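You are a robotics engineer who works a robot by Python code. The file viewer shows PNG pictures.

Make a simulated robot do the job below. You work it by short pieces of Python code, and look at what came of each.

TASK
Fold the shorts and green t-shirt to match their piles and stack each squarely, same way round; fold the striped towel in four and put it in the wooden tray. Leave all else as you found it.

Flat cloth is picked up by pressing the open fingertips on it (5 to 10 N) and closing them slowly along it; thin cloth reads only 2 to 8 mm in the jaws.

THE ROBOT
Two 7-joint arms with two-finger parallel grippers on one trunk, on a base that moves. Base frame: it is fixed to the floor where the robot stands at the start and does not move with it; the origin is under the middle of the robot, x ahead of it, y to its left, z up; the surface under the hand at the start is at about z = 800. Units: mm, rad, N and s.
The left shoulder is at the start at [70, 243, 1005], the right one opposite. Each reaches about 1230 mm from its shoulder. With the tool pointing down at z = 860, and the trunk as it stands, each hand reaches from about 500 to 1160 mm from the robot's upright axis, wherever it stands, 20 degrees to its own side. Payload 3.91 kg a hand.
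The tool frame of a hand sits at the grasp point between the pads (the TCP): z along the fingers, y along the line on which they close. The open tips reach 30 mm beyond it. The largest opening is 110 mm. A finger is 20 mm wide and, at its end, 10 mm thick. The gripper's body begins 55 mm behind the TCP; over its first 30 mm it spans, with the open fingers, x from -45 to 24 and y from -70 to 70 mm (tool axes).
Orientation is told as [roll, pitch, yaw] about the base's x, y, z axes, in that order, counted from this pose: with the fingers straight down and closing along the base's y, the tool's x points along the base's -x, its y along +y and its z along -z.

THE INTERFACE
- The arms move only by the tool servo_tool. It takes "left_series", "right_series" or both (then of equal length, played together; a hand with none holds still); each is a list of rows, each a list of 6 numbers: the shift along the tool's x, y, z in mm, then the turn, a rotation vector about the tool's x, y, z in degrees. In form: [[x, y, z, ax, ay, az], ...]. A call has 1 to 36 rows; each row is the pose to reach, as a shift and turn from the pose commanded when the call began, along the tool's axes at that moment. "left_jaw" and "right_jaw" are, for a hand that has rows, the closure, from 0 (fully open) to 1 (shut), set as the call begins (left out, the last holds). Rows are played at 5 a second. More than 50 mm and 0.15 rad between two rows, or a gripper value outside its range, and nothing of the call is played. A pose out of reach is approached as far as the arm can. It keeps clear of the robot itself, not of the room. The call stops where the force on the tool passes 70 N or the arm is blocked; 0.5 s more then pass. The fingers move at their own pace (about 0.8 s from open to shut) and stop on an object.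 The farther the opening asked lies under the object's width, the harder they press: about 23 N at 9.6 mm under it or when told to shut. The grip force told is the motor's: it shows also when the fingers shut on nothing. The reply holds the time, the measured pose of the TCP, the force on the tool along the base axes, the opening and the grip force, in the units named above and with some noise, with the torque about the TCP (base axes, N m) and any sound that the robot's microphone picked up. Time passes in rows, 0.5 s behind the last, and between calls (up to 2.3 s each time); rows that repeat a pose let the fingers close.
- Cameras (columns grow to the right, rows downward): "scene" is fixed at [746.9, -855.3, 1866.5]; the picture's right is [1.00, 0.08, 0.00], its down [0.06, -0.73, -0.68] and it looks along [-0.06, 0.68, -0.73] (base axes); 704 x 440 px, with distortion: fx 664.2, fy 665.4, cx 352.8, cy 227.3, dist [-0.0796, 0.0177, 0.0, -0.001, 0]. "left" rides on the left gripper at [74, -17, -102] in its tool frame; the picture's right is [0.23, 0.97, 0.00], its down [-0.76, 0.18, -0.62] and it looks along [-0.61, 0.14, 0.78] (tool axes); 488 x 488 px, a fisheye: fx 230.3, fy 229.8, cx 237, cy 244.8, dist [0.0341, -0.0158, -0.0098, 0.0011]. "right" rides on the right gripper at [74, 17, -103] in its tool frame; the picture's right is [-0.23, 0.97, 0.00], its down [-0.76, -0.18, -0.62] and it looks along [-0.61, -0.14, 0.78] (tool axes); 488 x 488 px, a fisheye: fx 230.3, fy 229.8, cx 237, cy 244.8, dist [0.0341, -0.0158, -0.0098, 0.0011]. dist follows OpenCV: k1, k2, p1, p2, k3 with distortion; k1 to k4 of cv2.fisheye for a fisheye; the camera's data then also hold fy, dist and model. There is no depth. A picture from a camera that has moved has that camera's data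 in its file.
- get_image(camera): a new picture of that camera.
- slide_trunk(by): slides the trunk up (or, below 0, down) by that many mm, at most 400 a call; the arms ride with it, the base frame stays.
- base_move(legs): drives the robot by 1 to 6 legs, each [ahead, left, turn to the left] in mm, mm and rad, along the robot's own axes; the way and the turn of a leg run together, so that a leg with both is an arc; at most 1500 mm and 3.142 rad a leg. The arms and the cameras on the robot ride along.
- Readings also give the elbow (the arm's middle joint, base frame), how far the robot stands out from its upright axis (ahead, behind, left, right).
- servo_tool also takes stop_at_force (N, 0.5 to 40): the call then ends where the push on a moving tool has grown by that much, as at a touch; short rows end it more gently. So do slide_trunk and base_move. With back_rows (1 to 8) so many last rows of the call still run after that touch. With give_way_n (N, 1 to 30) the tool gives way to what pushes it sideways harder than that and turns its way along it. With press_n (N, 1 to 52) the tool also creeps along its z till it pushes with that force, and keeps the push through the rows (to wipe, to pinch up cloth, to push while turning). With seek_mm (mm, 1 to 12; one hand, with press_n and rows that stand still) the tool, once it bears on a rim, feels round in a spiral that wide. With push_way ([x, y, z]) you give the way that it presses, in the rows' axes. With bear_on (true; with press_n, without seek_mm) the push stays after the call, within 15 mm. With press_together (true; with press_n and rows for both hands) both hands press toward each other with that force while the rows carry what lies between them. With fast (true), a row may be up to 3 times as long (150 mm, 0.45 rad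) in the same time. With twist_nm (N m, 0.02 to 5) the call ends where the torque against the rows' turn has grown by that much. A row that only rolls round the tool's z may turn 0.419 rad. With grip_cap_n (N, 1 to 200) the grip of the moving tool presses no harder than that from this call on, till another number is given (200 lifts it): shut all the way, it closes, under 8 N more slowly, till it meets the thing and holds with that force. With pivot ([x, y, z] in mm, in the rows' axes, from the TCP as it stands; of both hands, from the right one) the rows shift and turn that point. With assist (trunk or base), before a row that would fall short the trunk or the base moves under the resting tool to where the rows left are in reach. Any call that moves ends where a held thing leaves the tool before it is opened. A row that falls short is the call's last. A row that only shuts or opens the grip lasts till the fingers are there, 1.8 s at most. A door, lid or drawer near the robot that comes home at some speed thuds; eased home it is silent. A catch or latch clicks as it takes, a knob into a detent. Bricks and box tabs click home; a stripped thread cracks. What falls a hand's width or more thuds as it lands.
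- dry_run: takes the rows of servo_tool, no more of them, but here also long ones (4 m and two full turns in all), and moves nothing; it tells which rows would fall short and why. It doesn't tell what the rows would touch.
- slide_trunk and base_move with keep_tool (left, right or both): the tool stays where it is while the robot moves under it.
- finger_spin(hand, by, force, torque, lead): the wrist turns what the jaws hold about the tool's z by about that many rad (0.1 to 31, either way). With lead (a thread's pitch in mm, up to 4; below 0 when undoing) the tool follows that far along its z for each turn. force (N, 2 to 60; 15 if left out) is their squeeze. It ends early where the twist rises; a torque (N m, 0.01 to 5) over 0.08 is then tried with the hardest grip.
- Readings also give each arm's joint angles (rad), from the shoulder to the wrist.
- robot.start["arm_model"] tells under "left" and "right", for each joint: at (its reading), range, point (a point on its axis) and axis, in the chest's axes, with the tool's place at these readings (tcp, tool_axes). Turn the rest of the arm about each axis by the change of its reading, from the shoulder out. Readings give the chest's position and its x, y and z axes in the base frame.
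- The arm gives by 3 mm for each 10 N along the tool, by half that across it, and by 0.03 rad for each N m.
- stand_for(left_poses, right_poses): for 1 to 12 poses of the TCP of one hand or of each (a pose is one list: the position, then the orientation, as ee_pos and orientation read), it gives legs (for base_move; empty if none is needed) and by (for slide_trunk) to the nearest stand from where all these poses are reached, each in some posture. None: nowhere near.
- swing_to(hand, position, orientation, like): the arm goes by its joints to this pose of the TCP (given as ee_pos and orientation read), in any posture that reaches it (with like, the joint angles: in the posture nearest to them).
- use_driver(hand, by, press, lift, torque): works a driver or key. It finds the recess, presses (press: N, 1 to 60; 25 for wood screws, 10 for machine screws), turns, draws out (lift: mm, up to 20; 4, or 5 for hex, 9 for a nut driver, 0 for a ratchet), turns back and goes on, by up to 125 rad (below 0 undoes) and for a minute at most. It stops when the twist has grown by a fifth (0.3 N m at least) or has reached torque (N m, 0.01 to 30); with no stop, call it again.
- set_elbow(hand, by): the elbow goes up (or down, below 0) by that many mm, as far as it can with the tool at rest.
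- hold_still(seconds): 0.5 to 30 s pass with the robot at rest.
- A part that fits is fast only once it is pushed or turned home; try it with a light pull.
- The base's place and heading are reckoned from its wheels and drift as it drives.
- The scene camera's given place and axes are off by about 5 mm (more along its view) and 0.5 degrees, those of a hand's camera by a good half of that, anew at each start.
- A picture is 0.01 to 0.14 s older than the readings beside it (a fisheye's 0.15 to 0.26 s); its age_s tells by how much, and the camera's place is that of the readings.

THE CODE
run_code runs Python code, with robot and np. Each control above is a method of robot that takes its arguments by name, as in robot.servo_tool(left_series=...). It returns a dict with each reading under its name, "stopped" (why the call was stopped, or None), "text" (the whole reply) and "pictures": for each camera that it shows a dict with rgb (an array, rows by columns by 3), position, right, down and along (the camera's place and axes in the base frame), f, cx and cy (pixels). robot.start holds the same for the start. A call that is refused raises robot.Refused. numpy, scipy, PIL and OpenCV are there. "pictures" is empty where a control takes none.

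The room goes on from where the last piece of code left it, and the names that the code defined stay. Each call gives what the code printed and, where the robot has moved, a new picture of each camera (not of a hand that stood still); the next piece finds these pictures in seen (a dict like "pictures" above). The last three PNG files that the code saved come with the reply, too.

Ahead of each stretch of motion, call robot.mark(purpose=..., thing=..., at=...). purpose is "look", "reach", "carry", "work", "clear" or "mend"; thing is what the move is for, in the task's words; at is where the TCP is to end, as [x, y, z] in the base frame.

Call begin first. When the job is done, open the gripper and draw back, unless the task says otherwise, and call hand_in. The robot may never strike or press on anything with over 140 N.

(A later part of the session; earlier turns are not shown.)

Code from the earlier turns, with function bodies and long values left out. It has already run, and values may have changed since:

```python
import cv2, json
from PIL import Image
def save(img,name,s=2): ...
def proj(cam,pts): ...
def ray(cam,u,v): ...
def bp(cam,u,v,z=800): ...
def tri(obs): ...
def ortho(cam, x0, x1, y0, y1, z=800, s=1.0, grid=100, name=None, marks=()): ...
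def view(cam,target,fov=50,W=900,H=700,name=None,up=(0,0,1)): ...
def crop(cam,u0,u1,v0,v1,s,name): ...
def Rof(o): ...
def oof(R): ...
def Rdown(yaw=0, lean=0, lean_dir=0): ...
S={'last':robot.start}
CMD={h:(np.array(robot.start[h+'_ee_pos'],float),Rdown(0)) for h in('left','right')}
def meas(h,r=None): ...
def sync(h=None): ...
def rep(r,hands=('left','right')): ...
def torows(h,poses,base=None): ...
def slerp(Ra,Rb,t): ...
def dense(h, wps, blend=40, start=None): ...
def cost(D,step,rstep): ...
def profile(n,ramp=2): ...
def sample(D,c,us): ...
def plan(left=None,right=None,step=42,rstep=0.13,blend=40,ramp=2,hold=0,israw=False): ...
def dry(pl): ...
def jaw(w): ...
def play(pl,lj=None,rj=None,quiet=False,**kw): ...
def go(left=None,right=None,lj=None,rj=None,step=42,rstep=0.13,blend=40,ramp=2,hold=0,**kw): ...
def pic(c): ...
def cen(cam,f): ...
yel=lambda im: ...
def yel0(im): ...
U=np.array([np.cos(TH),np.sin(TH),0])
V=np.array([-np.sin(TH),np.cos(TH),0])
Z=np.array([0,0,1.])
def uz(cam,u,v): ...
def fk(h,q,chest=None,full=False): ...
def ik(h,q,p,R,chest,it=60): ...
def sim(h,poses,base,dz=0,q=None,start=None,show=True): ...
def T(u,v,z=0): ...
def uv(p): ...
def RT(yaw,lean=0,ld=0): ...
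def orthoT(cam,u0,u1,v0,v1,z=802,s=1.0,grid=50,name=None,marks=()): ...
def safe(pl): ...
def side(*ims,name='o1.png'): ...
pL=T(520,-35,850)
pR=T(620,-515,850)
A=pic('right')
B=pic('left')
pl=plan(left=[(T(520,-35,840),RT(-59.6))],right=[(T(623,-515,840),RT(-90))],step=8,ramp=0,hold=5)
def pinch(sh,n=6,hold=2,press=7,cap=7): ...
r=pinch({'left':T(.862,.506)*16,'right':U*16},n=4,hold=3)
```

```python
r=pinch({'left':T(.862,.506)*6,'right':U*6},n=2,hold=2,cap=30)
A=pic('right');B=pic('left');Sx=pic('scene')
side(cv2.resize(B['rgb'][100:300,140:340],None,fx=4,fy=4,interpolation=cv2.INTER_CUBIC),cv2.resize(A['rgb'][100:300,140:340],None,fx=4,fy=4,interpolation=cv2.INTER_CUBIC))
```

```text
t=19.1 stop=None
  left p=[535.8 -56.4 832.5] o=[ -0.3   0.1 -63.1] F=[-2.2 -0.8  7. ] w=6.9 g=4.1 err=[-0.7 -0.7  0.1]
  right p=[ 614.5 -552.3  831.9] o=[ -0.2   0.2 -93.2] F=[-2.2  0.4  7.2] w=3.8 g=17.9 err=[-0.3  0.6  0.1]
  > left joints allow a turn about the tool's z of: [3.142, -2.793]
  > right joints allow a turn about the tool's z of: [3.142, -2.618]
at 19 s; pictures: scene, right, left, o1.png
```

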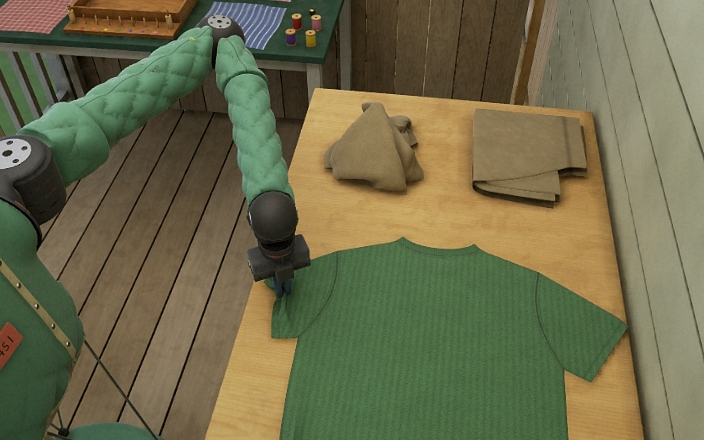

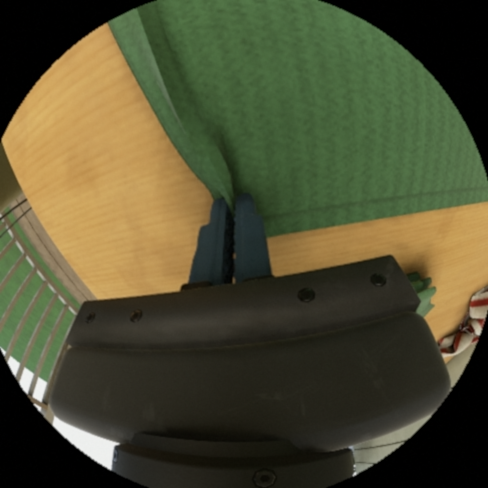

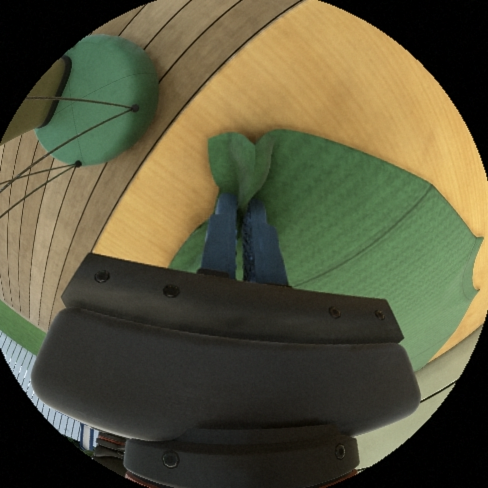

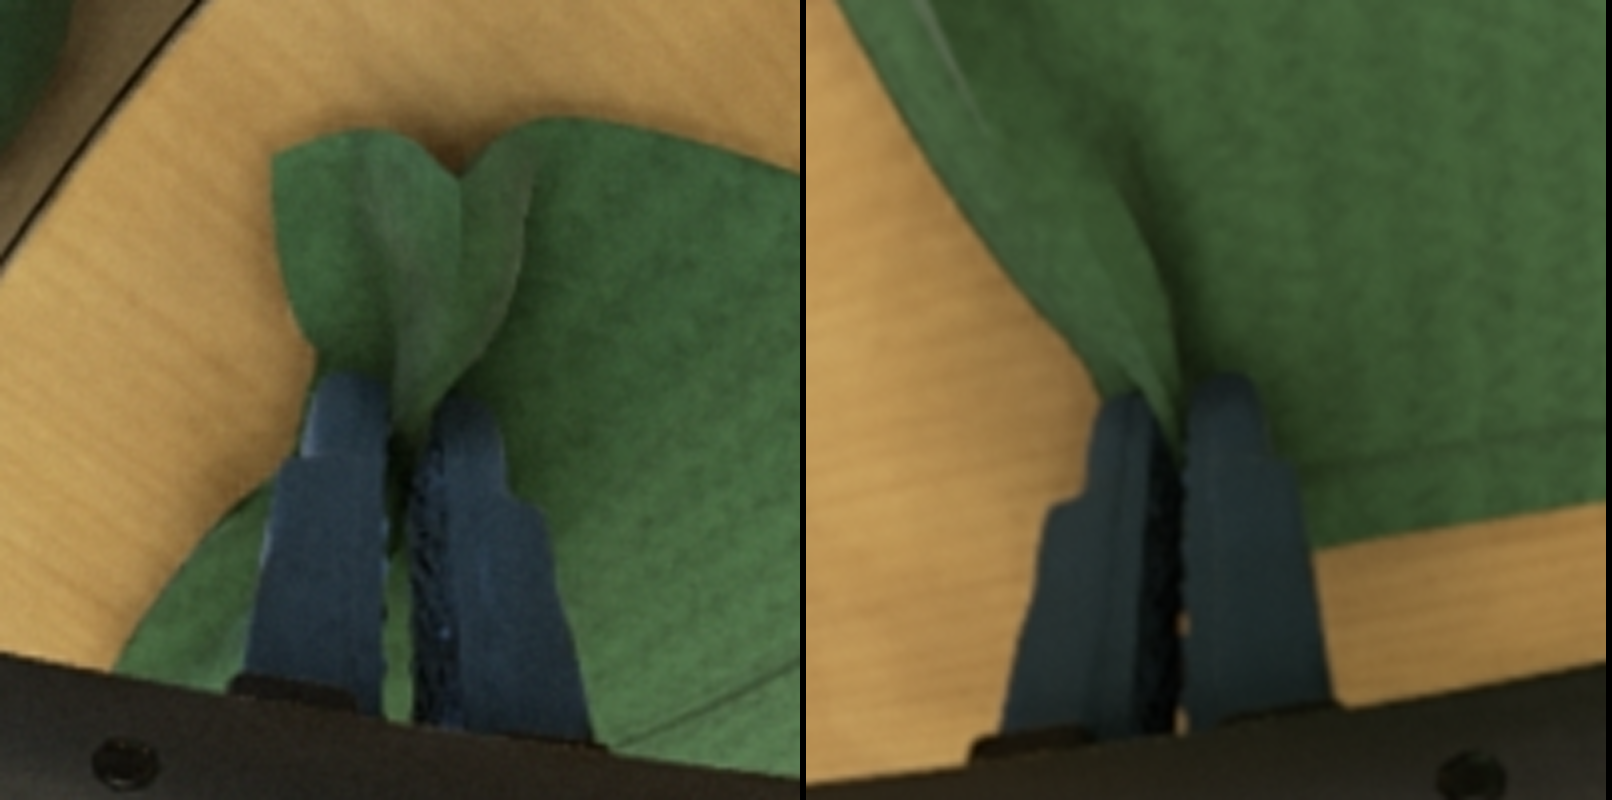

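```python
def tip(h): p,R=CMD[h];return p+30*R[:,2]
def fromtip(t,R): return (np.asarray(t,float)-30*R[:,2],R)
def sm(x): x=np.clip(x,0,1);return x*x*(3-2*x)
def arc(h,end,H,Rfun,n=80):
    t0=tip(h);out=[]
    for s in np.linspace(0,1,n):
        f=np.pi*s;k=(1-np.cos(f))/2
        t=t0+(end-t0)*k;t[2]=t0[2]+(end[2]-t0[2])*s+H*np.sin(f)
        out.append(fromtip(t,Rfun(s)))
    return out
def timed(Ds,n,hold=1,ramp=2):
    us=list(profile(n,ramp)[0])+[1.0]*hold
    return {h:sample(D,np.linspace(0,1,len(D)),us) for h,D in Ds.items()}
Sx=pic('scene');orthoT(Sx,420,1280,-330,200,s=1.5,name='o2.png',z=803)
print(uv(tip('left')),uv(tip('right')))
DL=arc('left',T(851,-25,820),118,lambda s:RT(-59.6-60.8*sm(s),30*sm((s-.35)/.65),149.6))
DR=arc('right',T(744,-516,820),34,lambda s:RT(-90,35*sm((s-.35)/.65),180))
pl=safe(timed({'left':DL,'right':DR},20))
robot.mark(purpose='work',thing='green t-shirt, near side fold',at=list(DL[-1][0]))
r=play(pl,lj=0,rj=0,grip_cap_n=200)
A=pic('right');B=pic('left');Sx=pic('scene')
side(orthoT(Sx,550,1250,-330,200,s=1.4,z=803),orthoT(A,550,950,-620,-150,s=1.6,z=803))
```

```text
[538.15815646 -25.46367281] [ 645.2736584  -516.01109075]
t=24.4 stop=None
  left p=[860.9 -82.1 843.8] o=[-3.030e+01  1.000e-01 -1.239e+02] F=[-0.3 -0.3 -0.2] w=3.4 g=23.0 err=[ 0.3  0.2 -2.2]
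  right p=[ 730.3 -559.9  842.2] o=[-35.    0.  -93.5] F=[1.3 2.1 1.6] w=3.8 g=17.4 err=[ 0.1 -0.9 -2.4]
  > left joints allow a turn about the tool's z of: [1.571, -4.538]
  > right joints allow a turn about the tool's z of: [3.84, -2.443]
at 24 s; pictures: scene, right, left, o2.png, o1.png
```

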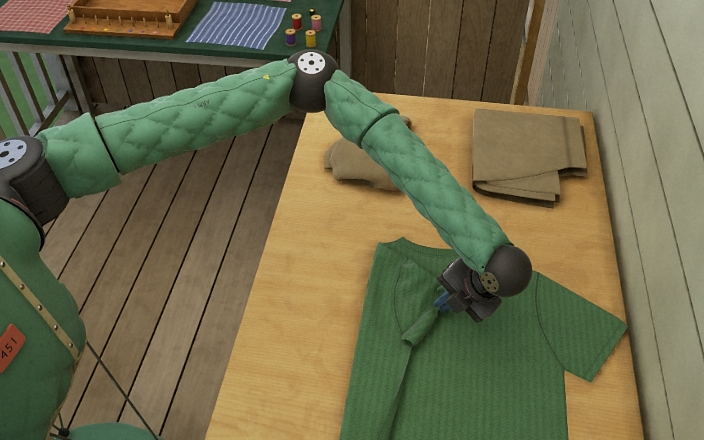

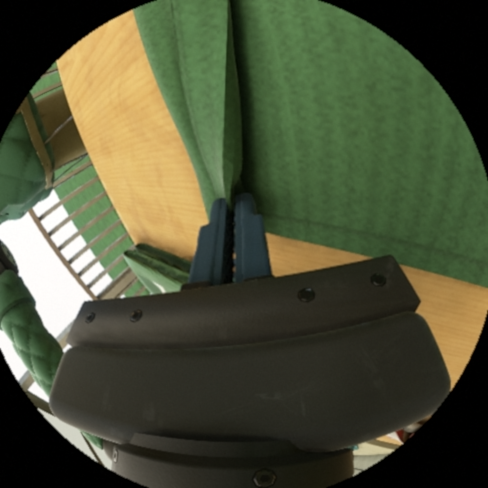

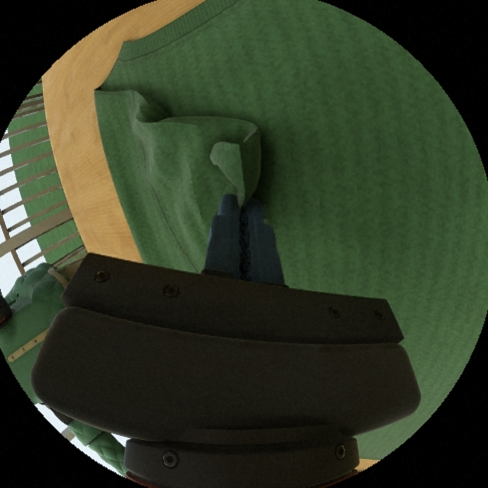

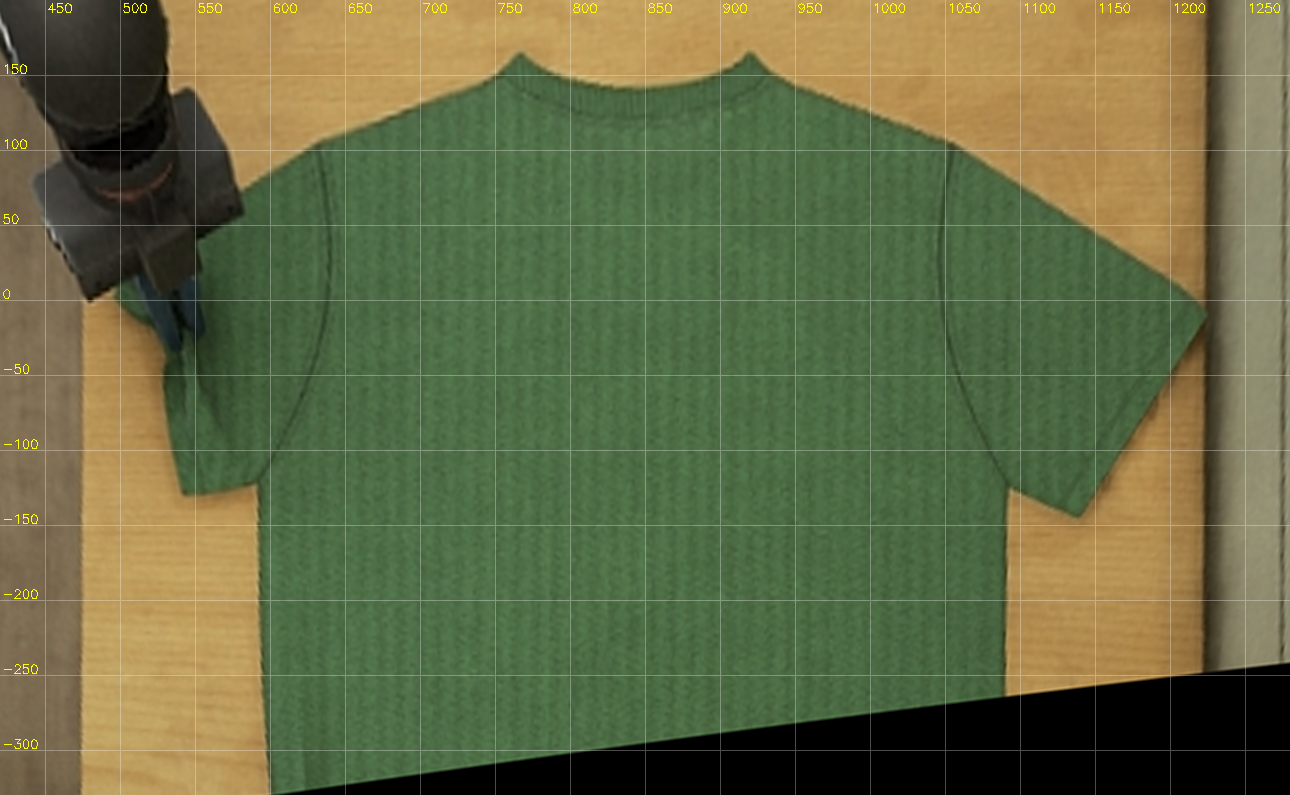

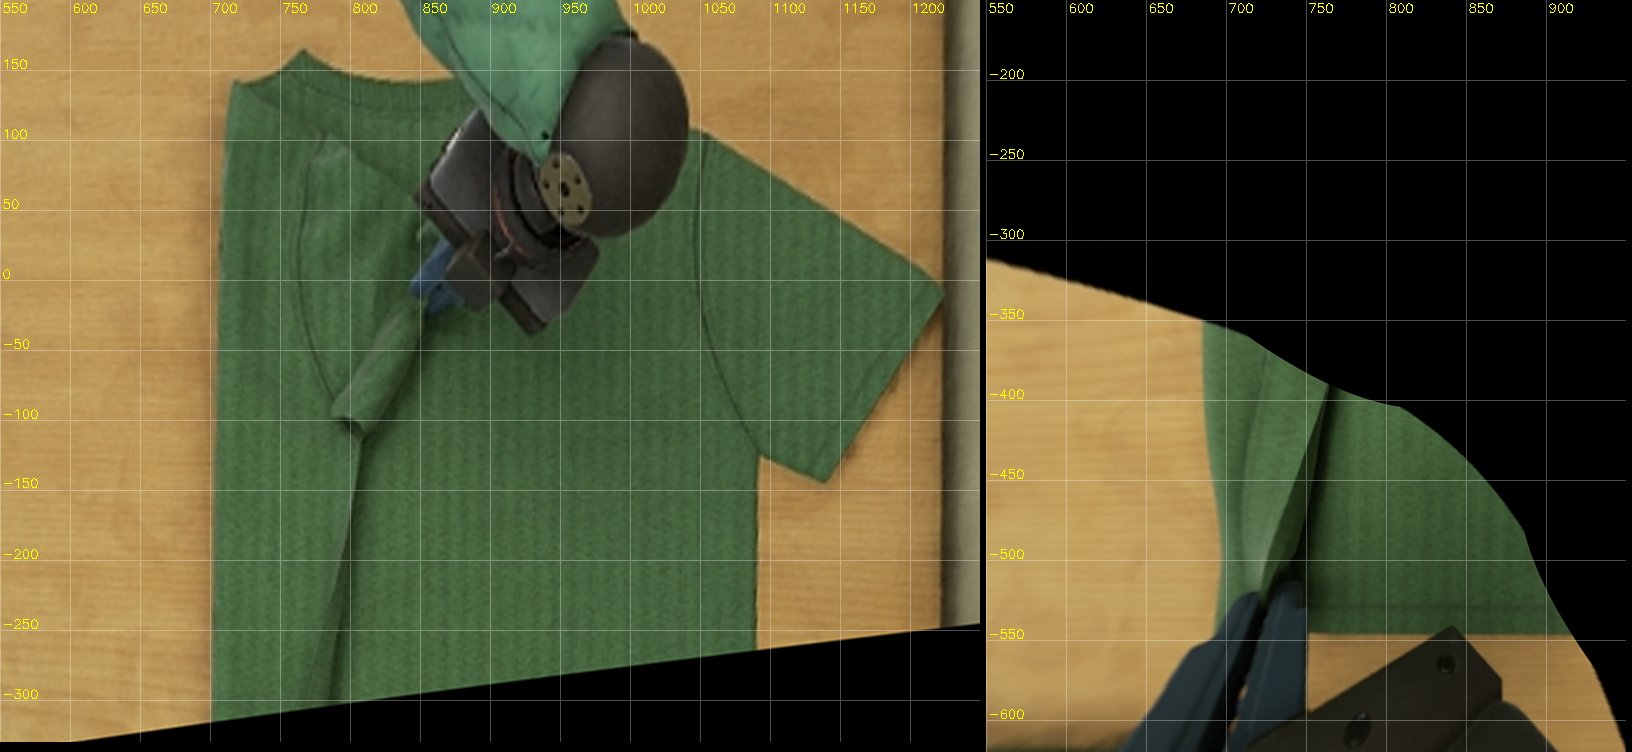

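```python
robot.mark(purpose='clear',thing='green t-shirt, near side fold',at=list(T(960,-70,910)))
pL,RL=CMD['left'];pR,RR=CMD['right'];dL=T(.862,-.506)
r=go(left=[(pL+dL*8+[0,0,2],RL),(pL+dL*60+[0,0,2],RL),(pL+dL*95+[0,0,70],RT(-120.4,5,149.6))],
     right=[(pR+U*8+[0,0,3],RR),(pR+U*60+[0,0,3],RR),(pR+U*120+[0,0,70],RT(-90,8,180))],lj=24,rj=24,step=14,rstep=.08,blend=15,ramp=3,hold=1)
A=pic('right');B=pic('left');Sx=pic('scene')
side(orthoT(Sx,550,1250,-330,200,s=1.4,z=803),orthoT(A,600,1120,-620,-150,s=1.5,z=803))
```

```text
t=27.7 stop=None
  left p=[ 939.  -134.   913.5] o=[  -5.     0.3 -123.9] F=[ 0.   0.  -0.2] w=24.4 g=0.0 err=[-0.6  1.  -2.5]
  right p=[ 849.6 -566.7  911.2] o=[ -8.2   0.2 -93.3] F=[0.3 0.5 0.6] w=23.8 g=0.0 err=[-0.4 -0.8 -3.4]
  > left joints allow a turn about the tool's z of: [1.571, -4.538]
  > right joints allow a turn about the tool's z of: [3.84, -2.269]
at 28 s; pictures: scene, right, left, o1.png
```

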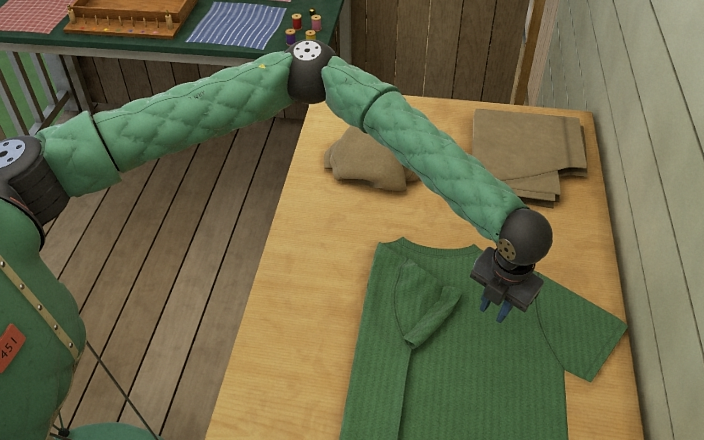

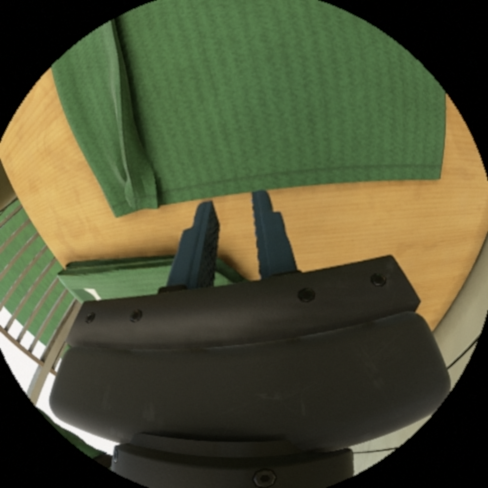

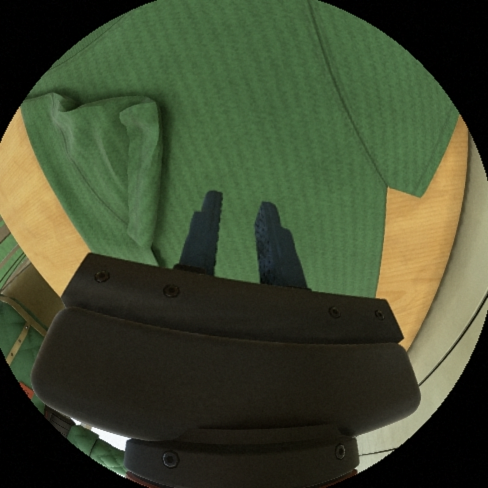

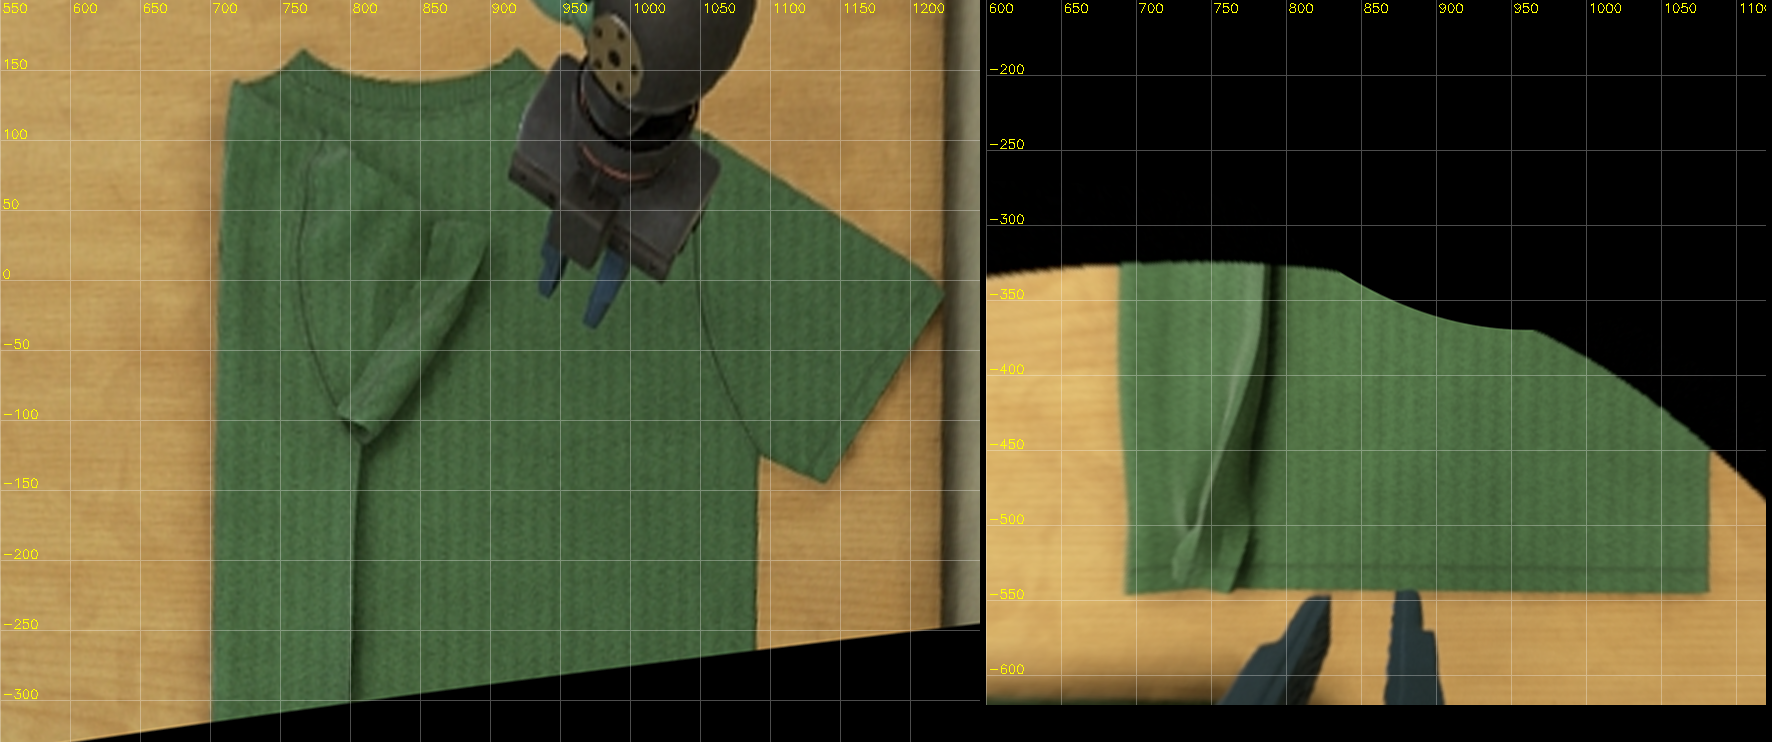

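```python
side(orthoT(B,680,960,-160,170,s=3,z=812),orthoT(Sx,686,966,-155,175,s=3,z=812),name='o1.png')
def zoom(cam,u0,u1,v0,v1,s=5,gain=1.5):
    im=cv2.resize(cam['rgb'][v0:v1,u0:u1],None,fx=s,fy=s,interpolation=cv2.INTER_CUBIC)
    return np.clip(im*float(gain),0,255).astype(np.uint8)
side(zoom(B,10,190,70,280,4,1.8),zoom(A,40,220,10,220,4,1.5),name='o2.png')
```

```text
at 28 s; pictures: o1.png, o2.png
```

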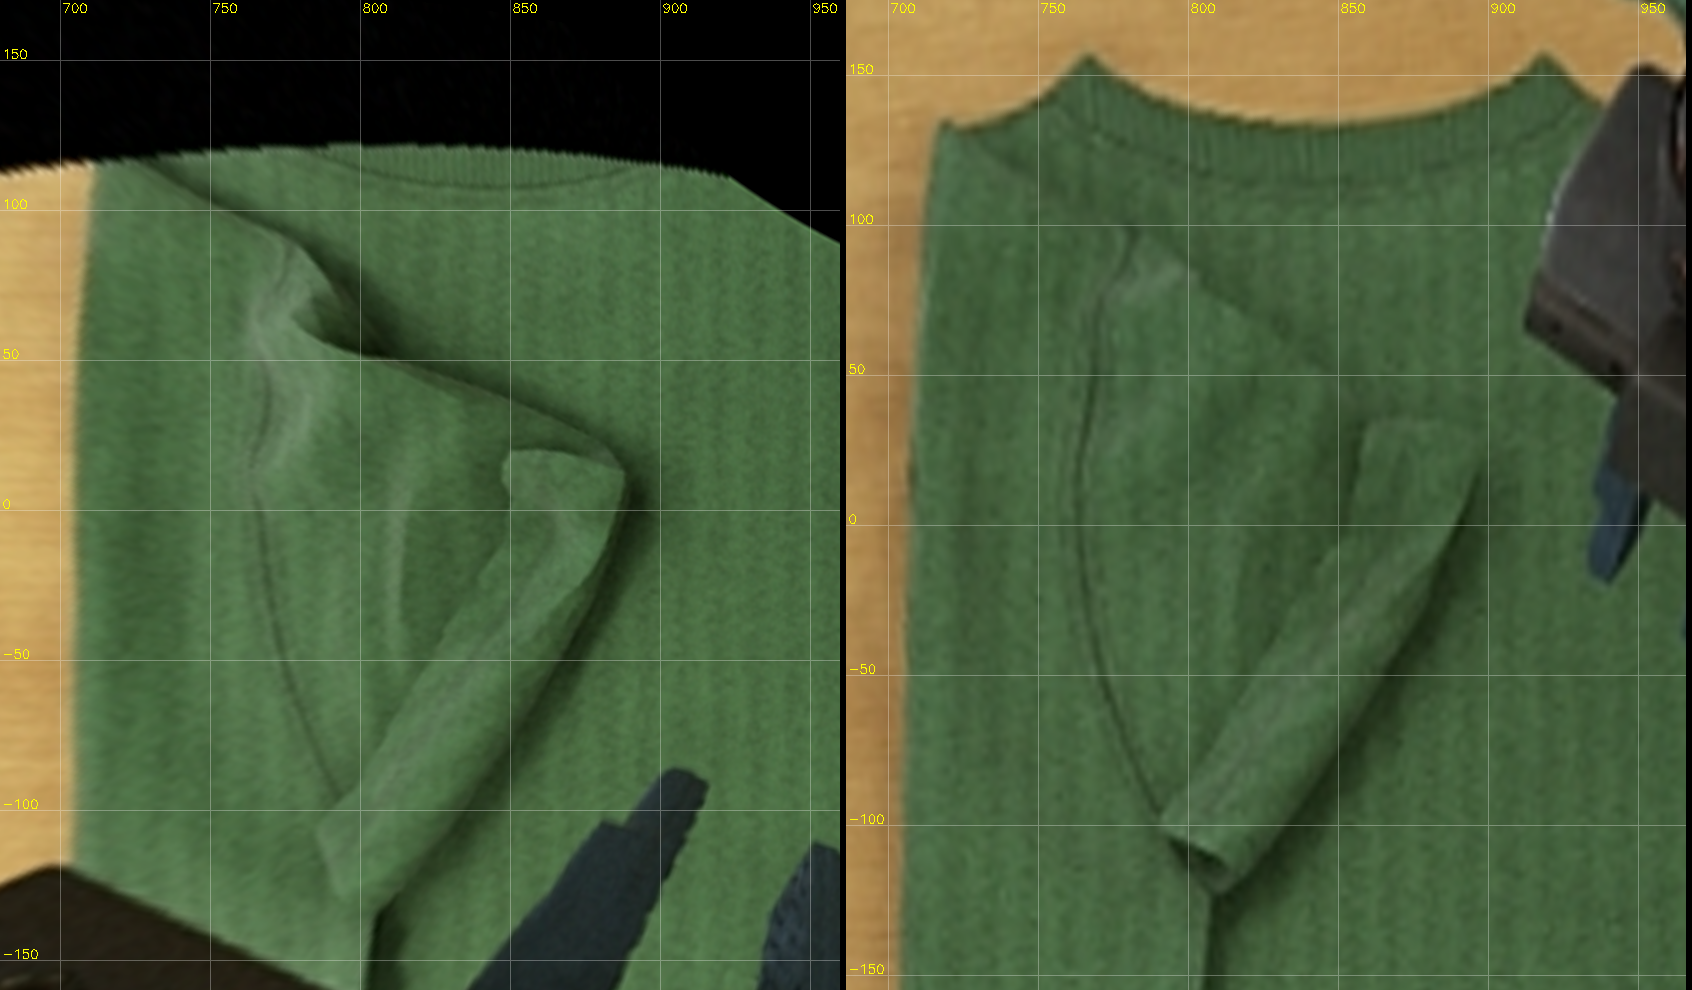

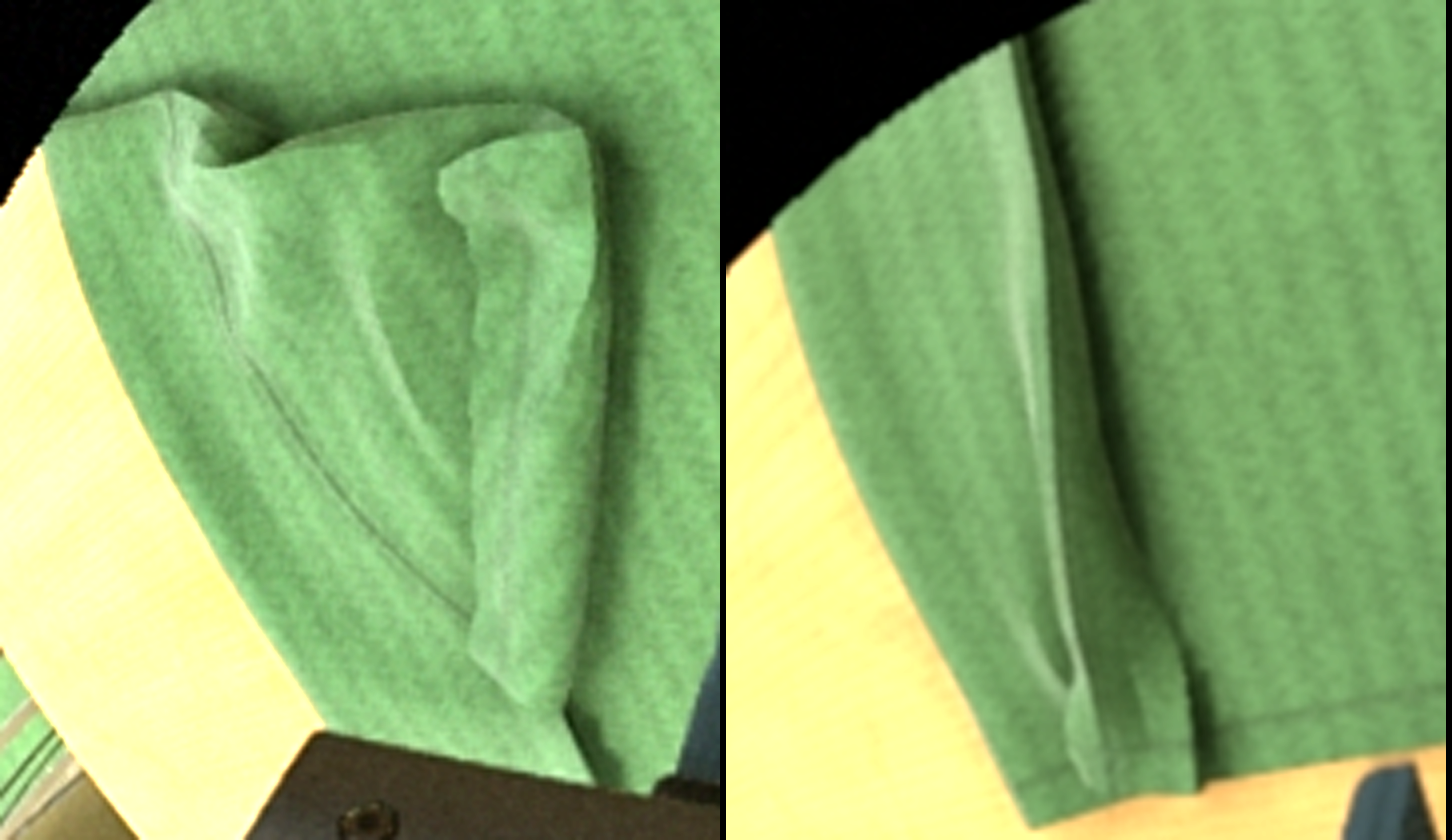

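```python
sync()
CMD['left']=(CMD['left'][0],RT(-120.4,5,149.6));CMD['right']=(CMD['right'][0],RT(-90,8,180))
robot.mark(purpose='work',thing='green t-shirt, smooth the near flap',at=list(T(915,-78,842)))
RL=RT(-120.4);RR=RT(-90)
r=go(left=[(T(806,-14,885),RL),(T(806,-14,842),RL)],right=[(T(716,-508,885),RR),(T(716,-508,842),RR)],lj=4,rj=4,step=30,blend=25)
r=go(left=[(T(905,-72,841),RL),(T(950,-85,900),RL)],right=[(T(815,-508,841),RR),(T(862,-508,900),RR)],step=16,blend=12,hold=1)
A=pic('right');B=pic('left');Sx=pic('scene')
side(orthoT(B,680,1000,-200,170,s=2,z=808),orthoT(A,600,1120,-620,-300,s=1.8,z=803))
```

```text
t=30.8 stop=None
  left p=[804.5 -60.1 841.8] o=[  -0.2    0.  -123.9] F=[-0.3 -0.3 -0.2] w=4.8 g=0.1 err=[ 0.6  0.3 -0.2]
  right p=[ 686.  -547.7  843.2] o=[  0.    0.3 -93.2] F=[0.  0.3 0.1] w=3.6 g=0.1 err=[0.4 0.7 1.2]
  > left joints allow a turn about the tool's z of: [1.745, -4.189]
  > right joints allow a turn about the tool's z of: [3.316, -2.618]
t=34.1 stop=None
  left p=[ 944.  -140.1  900.7] o=[  -0.3    0.  -123.9] F=[-0.2  0.1 -0.2] w=4.1 g=0.1 err=[ 0.5 -0.6  0.7]
  right p=[ 831.9 -557.2  900.6] o=[  0.    0.4 -93.2] F=[0.1 0.3 0.1] w=3.6 g=0.0 err=[ 0.6 -0.4  0.6]
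  > left joints allow a turn about the tool's z of: [1.571, -4.363]
  > right joints allow a turn about the tool's z of: [3.491, -2.269]
at 34 s; pictures: scene, right, left, o1.png
```

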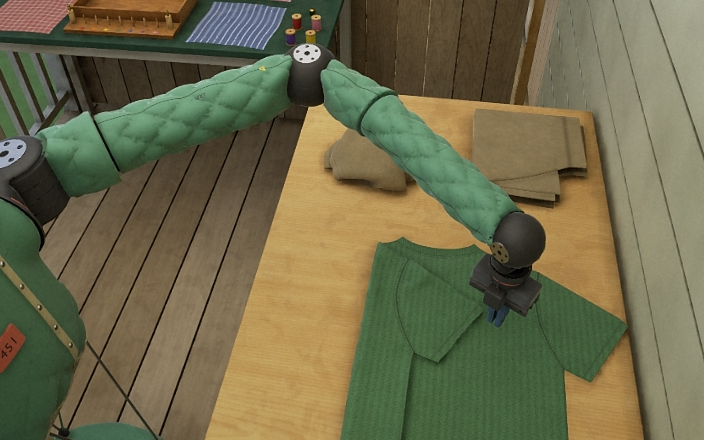

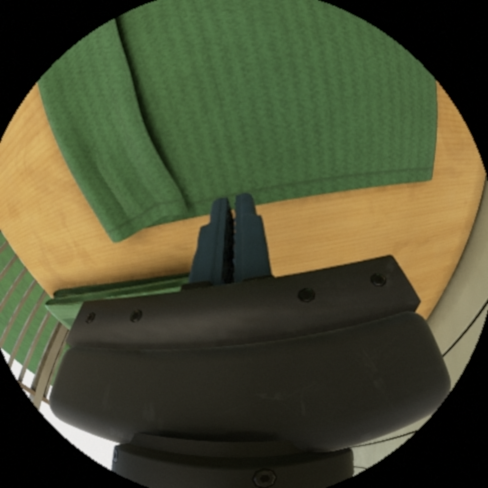

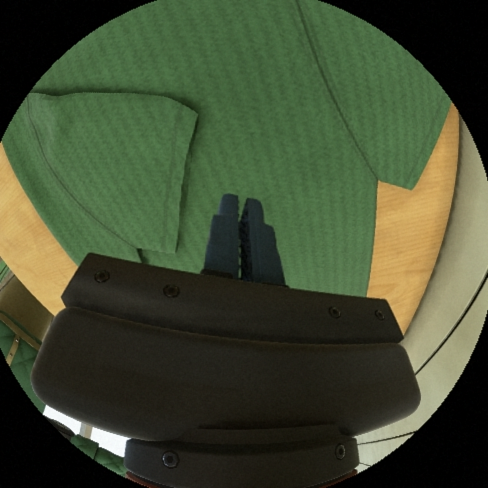

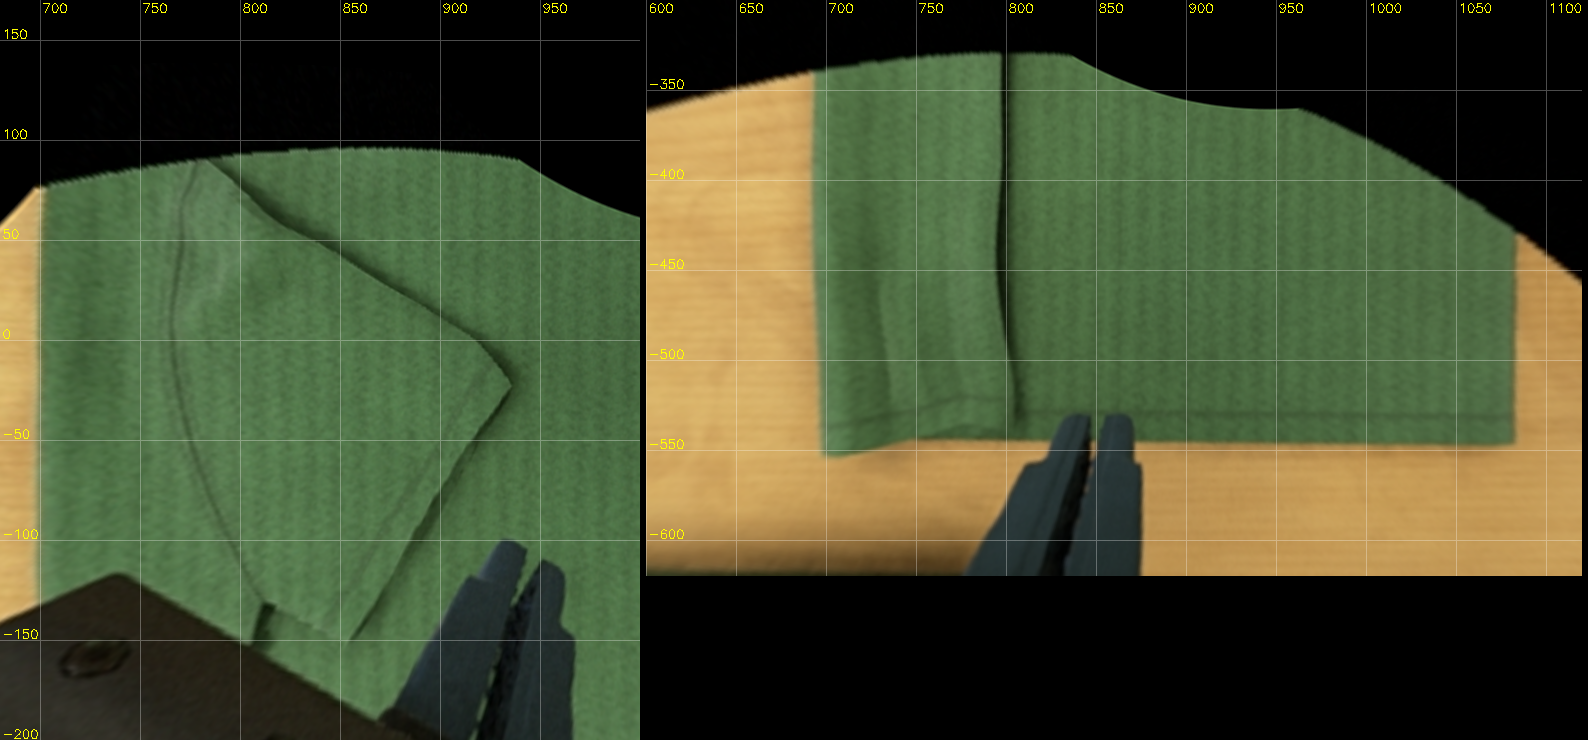

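```python
def drive(legs,**kw):
    r=robot.base_move(legs=legs,**kw);S['last']=r
    for h in CMD: CMD[h]=meas(h)
    rep(r);print('  base',r['robot x, y, heading']);return r
robot.mark(purpose='reach',thing='green t-shirt, far sleeve and hem',at=list(T(1160,-43,850)))
drive([[48,0,0]])
pl=safe(plan(left=[(T(1150,-43,885),RT(-122.3)),(T(1160,-43,850),RT(-122.3))],right=[(T(1040,-516,885),RT(-90)),(T(1049,-516,850),RT(-90))],step=35,hold=1,blend=25))
r=play(pl,lj=50,rj=50)
A=pic('right');B=pic('left')
side(orthoT(B,1040,1260,-200,60,s=3,marks=[uv(meas('left')[0])]),orthoT(A,950,1150,-660,-420,s=3,marks=[uv(meas('right')[0])]))
```

```text
t=35.5 stop=None
  left p=[ 991.6 -140.   902.5] o=[-1.00e-01  1.00e-01 -1.24e+02] F=[ 0.1 -0.1  0. ] w=4.1 g=0.0 err=[0. 0. 0.]
  right p=[ 878.7 -557.1  902.9] o=[  0.1   0.4 -93.2] F=[-0.1  0.6  0.1] w=3.6 g=0.1 err=[0. 0. 0.]
  base [78.0, -327.0, -0.005]
t=38.2 stop=None
  left p=[1156.9 -110.   847.6] o=[-1.000e-01  1.000e-01 -1.253e+02] F=[ 0.   0.1 -0.2] w=50.4 g=0.0 err=[ 1.3 -0.3 -2.4]
  right p=[1018.8 -574.4  848.5] o=[  0.2   0.1 -93.3] F=[0.2 0.3 0. ] w=49.7 g=0.0 err=[ 1.2  1.1 -1.5]
  > left joints allow a turn about the tool's z of: [1.047, -4.887]
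  > right joints allow a turn about the tool's z of: [3.84, -2.094]
at 38 s; pictures: scene, right, left, o1.png
```

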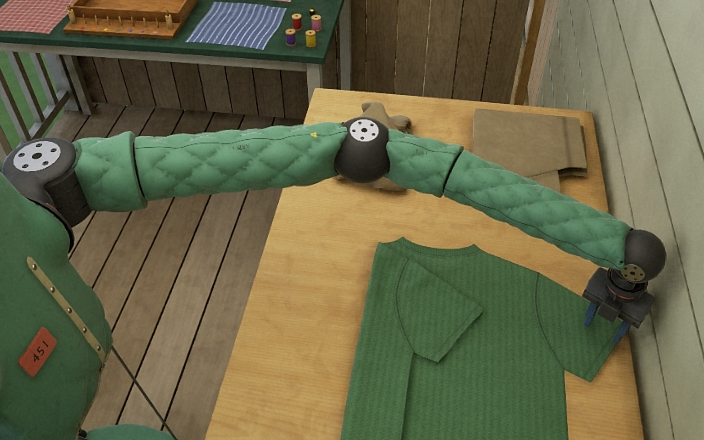

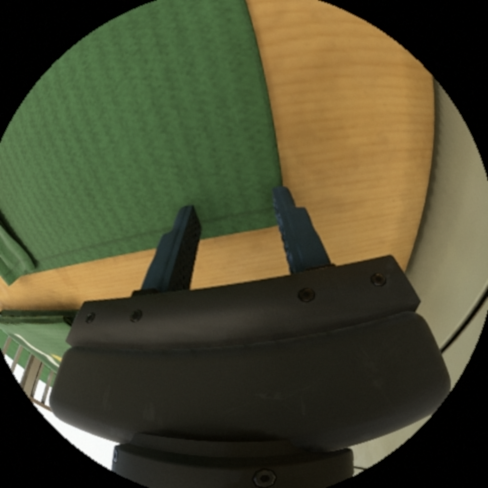

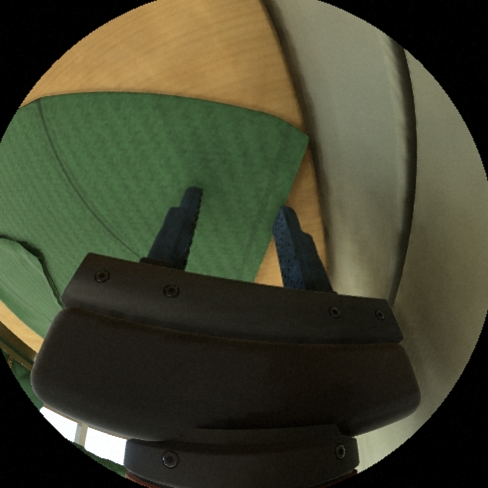

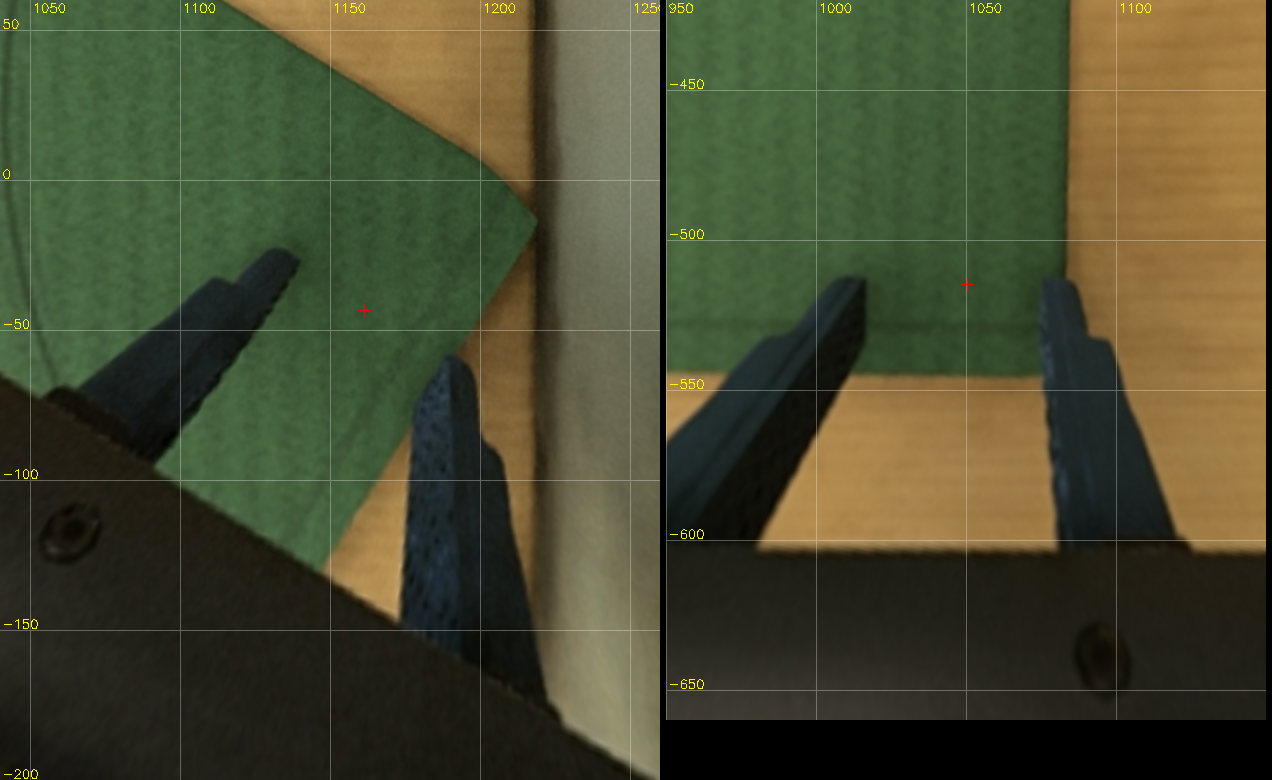

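```python
def fixcmd(hs):
    for h in hs:
        R=CMD[h][1];F=np.array(S['last'][h+'_force'])
        CMD[h]=(meas(h)[0]+R[:,2]*0.3*max(0,-F@R[:,2]),R)
def touch(hs,dz=8,press=7,hold=5,sh=None):
    pl={h:[(CMD[h][0]+(CMD[h][1][:,2]*dz+(0 if sh is None else np.asarray(sh.get(h,0),float)))*min(1,(i+1)/2),CMD[h][1]) for i in range(2+hold)] for h in hs}
    r=play(pl,press_n=press);return r
robot.mark(purpose='reach',thing='green t-shirt, far sleeve and hem',at=list(T(1160,-43,832)))
r=touch(['left','right'])
robot.mark(purpose='work',thing='green t-shirt, far side fold',at=list(T(1142,-31,832)))
r=pinch({'left':T(-.845,.535)*22,'right':-U*22},n=5,hold=4,cap=30);fixcmd(['left','right'])
print(uv(tip('left')),uv(tip('right')))
```

```text
t=39.8 stop=None
  left p=[1156.6 -109.7  832.2] o=[ 1.000e-01  2.000e-01 -1.253e+02] F=[-0.1  0.   7.8] w=50.4 g=0.0 err=[ 1.   0.  -9.8]
  right p=[1019.  -574.8  832. ] o=[ -0.2   0.1 -93.2] F=[-0.4  1.5  7.7] w=49.6 g=0.1 err=[  1.4   0.7 -10. ]
  > left joints allow a turn about the tool's z of: [1.047, -4.887]
  > right joints allow a turn about the tool's z of: [3.84, -2.094]
t=41.8 stop=None
  left p=[1138.9  -97.4  832.3] o=[ 1.000e-01  2.000e-01 -1.257e+02] F=[ 1.  -0.4  7.6] w=4.3 g=23.1 err=[ 0.2 -0.5  0.1]
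  right p=[ 997.4 -573.   832.3] o=[  0.1   0.1 -93.3] F=[-0.2  1.4  5.8] w=4.1 g=6.6 err=[0.4 0.5 0.3]
  > left joints allow a turn about the tool's z of: [1.222, -4.712]
  > right joints allow a turn about the tool's z of: [3.84, -2.094]
[1142.61823117  -31.67882263] [1028.73031534 -514.63550043]
at 42 s; pictures: scene, right, left
```

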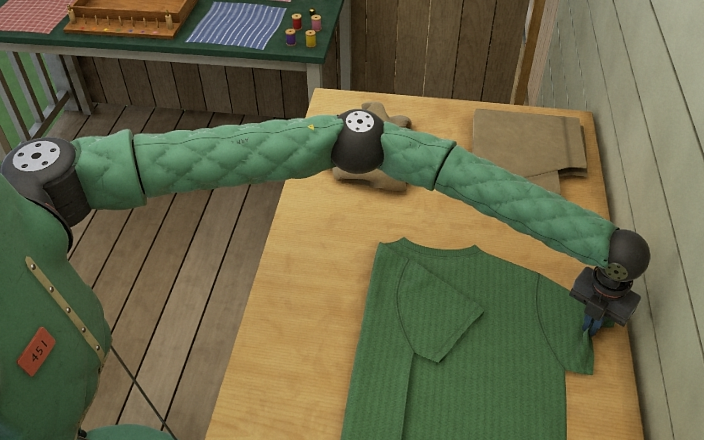

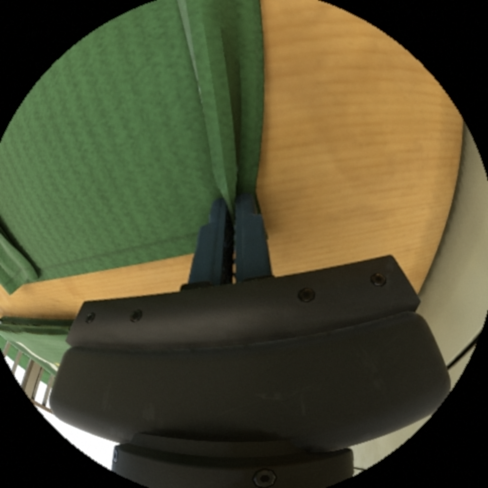

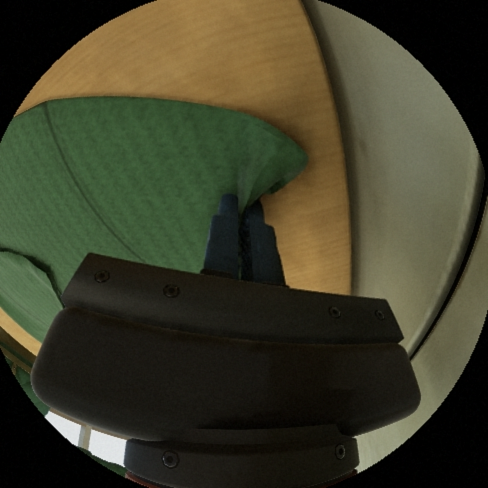

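```python
A=pic('right');B=pic('left');Sx=pic('scene')
side(orthoT(Sx,650,1250,-330,200,s=1.5,z=804),orthoT(A,650,1120,-620,-300,s=1.6,z=804))
side(zoom(B,160,340,100,280,4,1.8),zoom(Sx,540,660,260,400,5,1.3),name='o2.png')
```

```text
at 42 s; pictures: o1.png, o2.png
```

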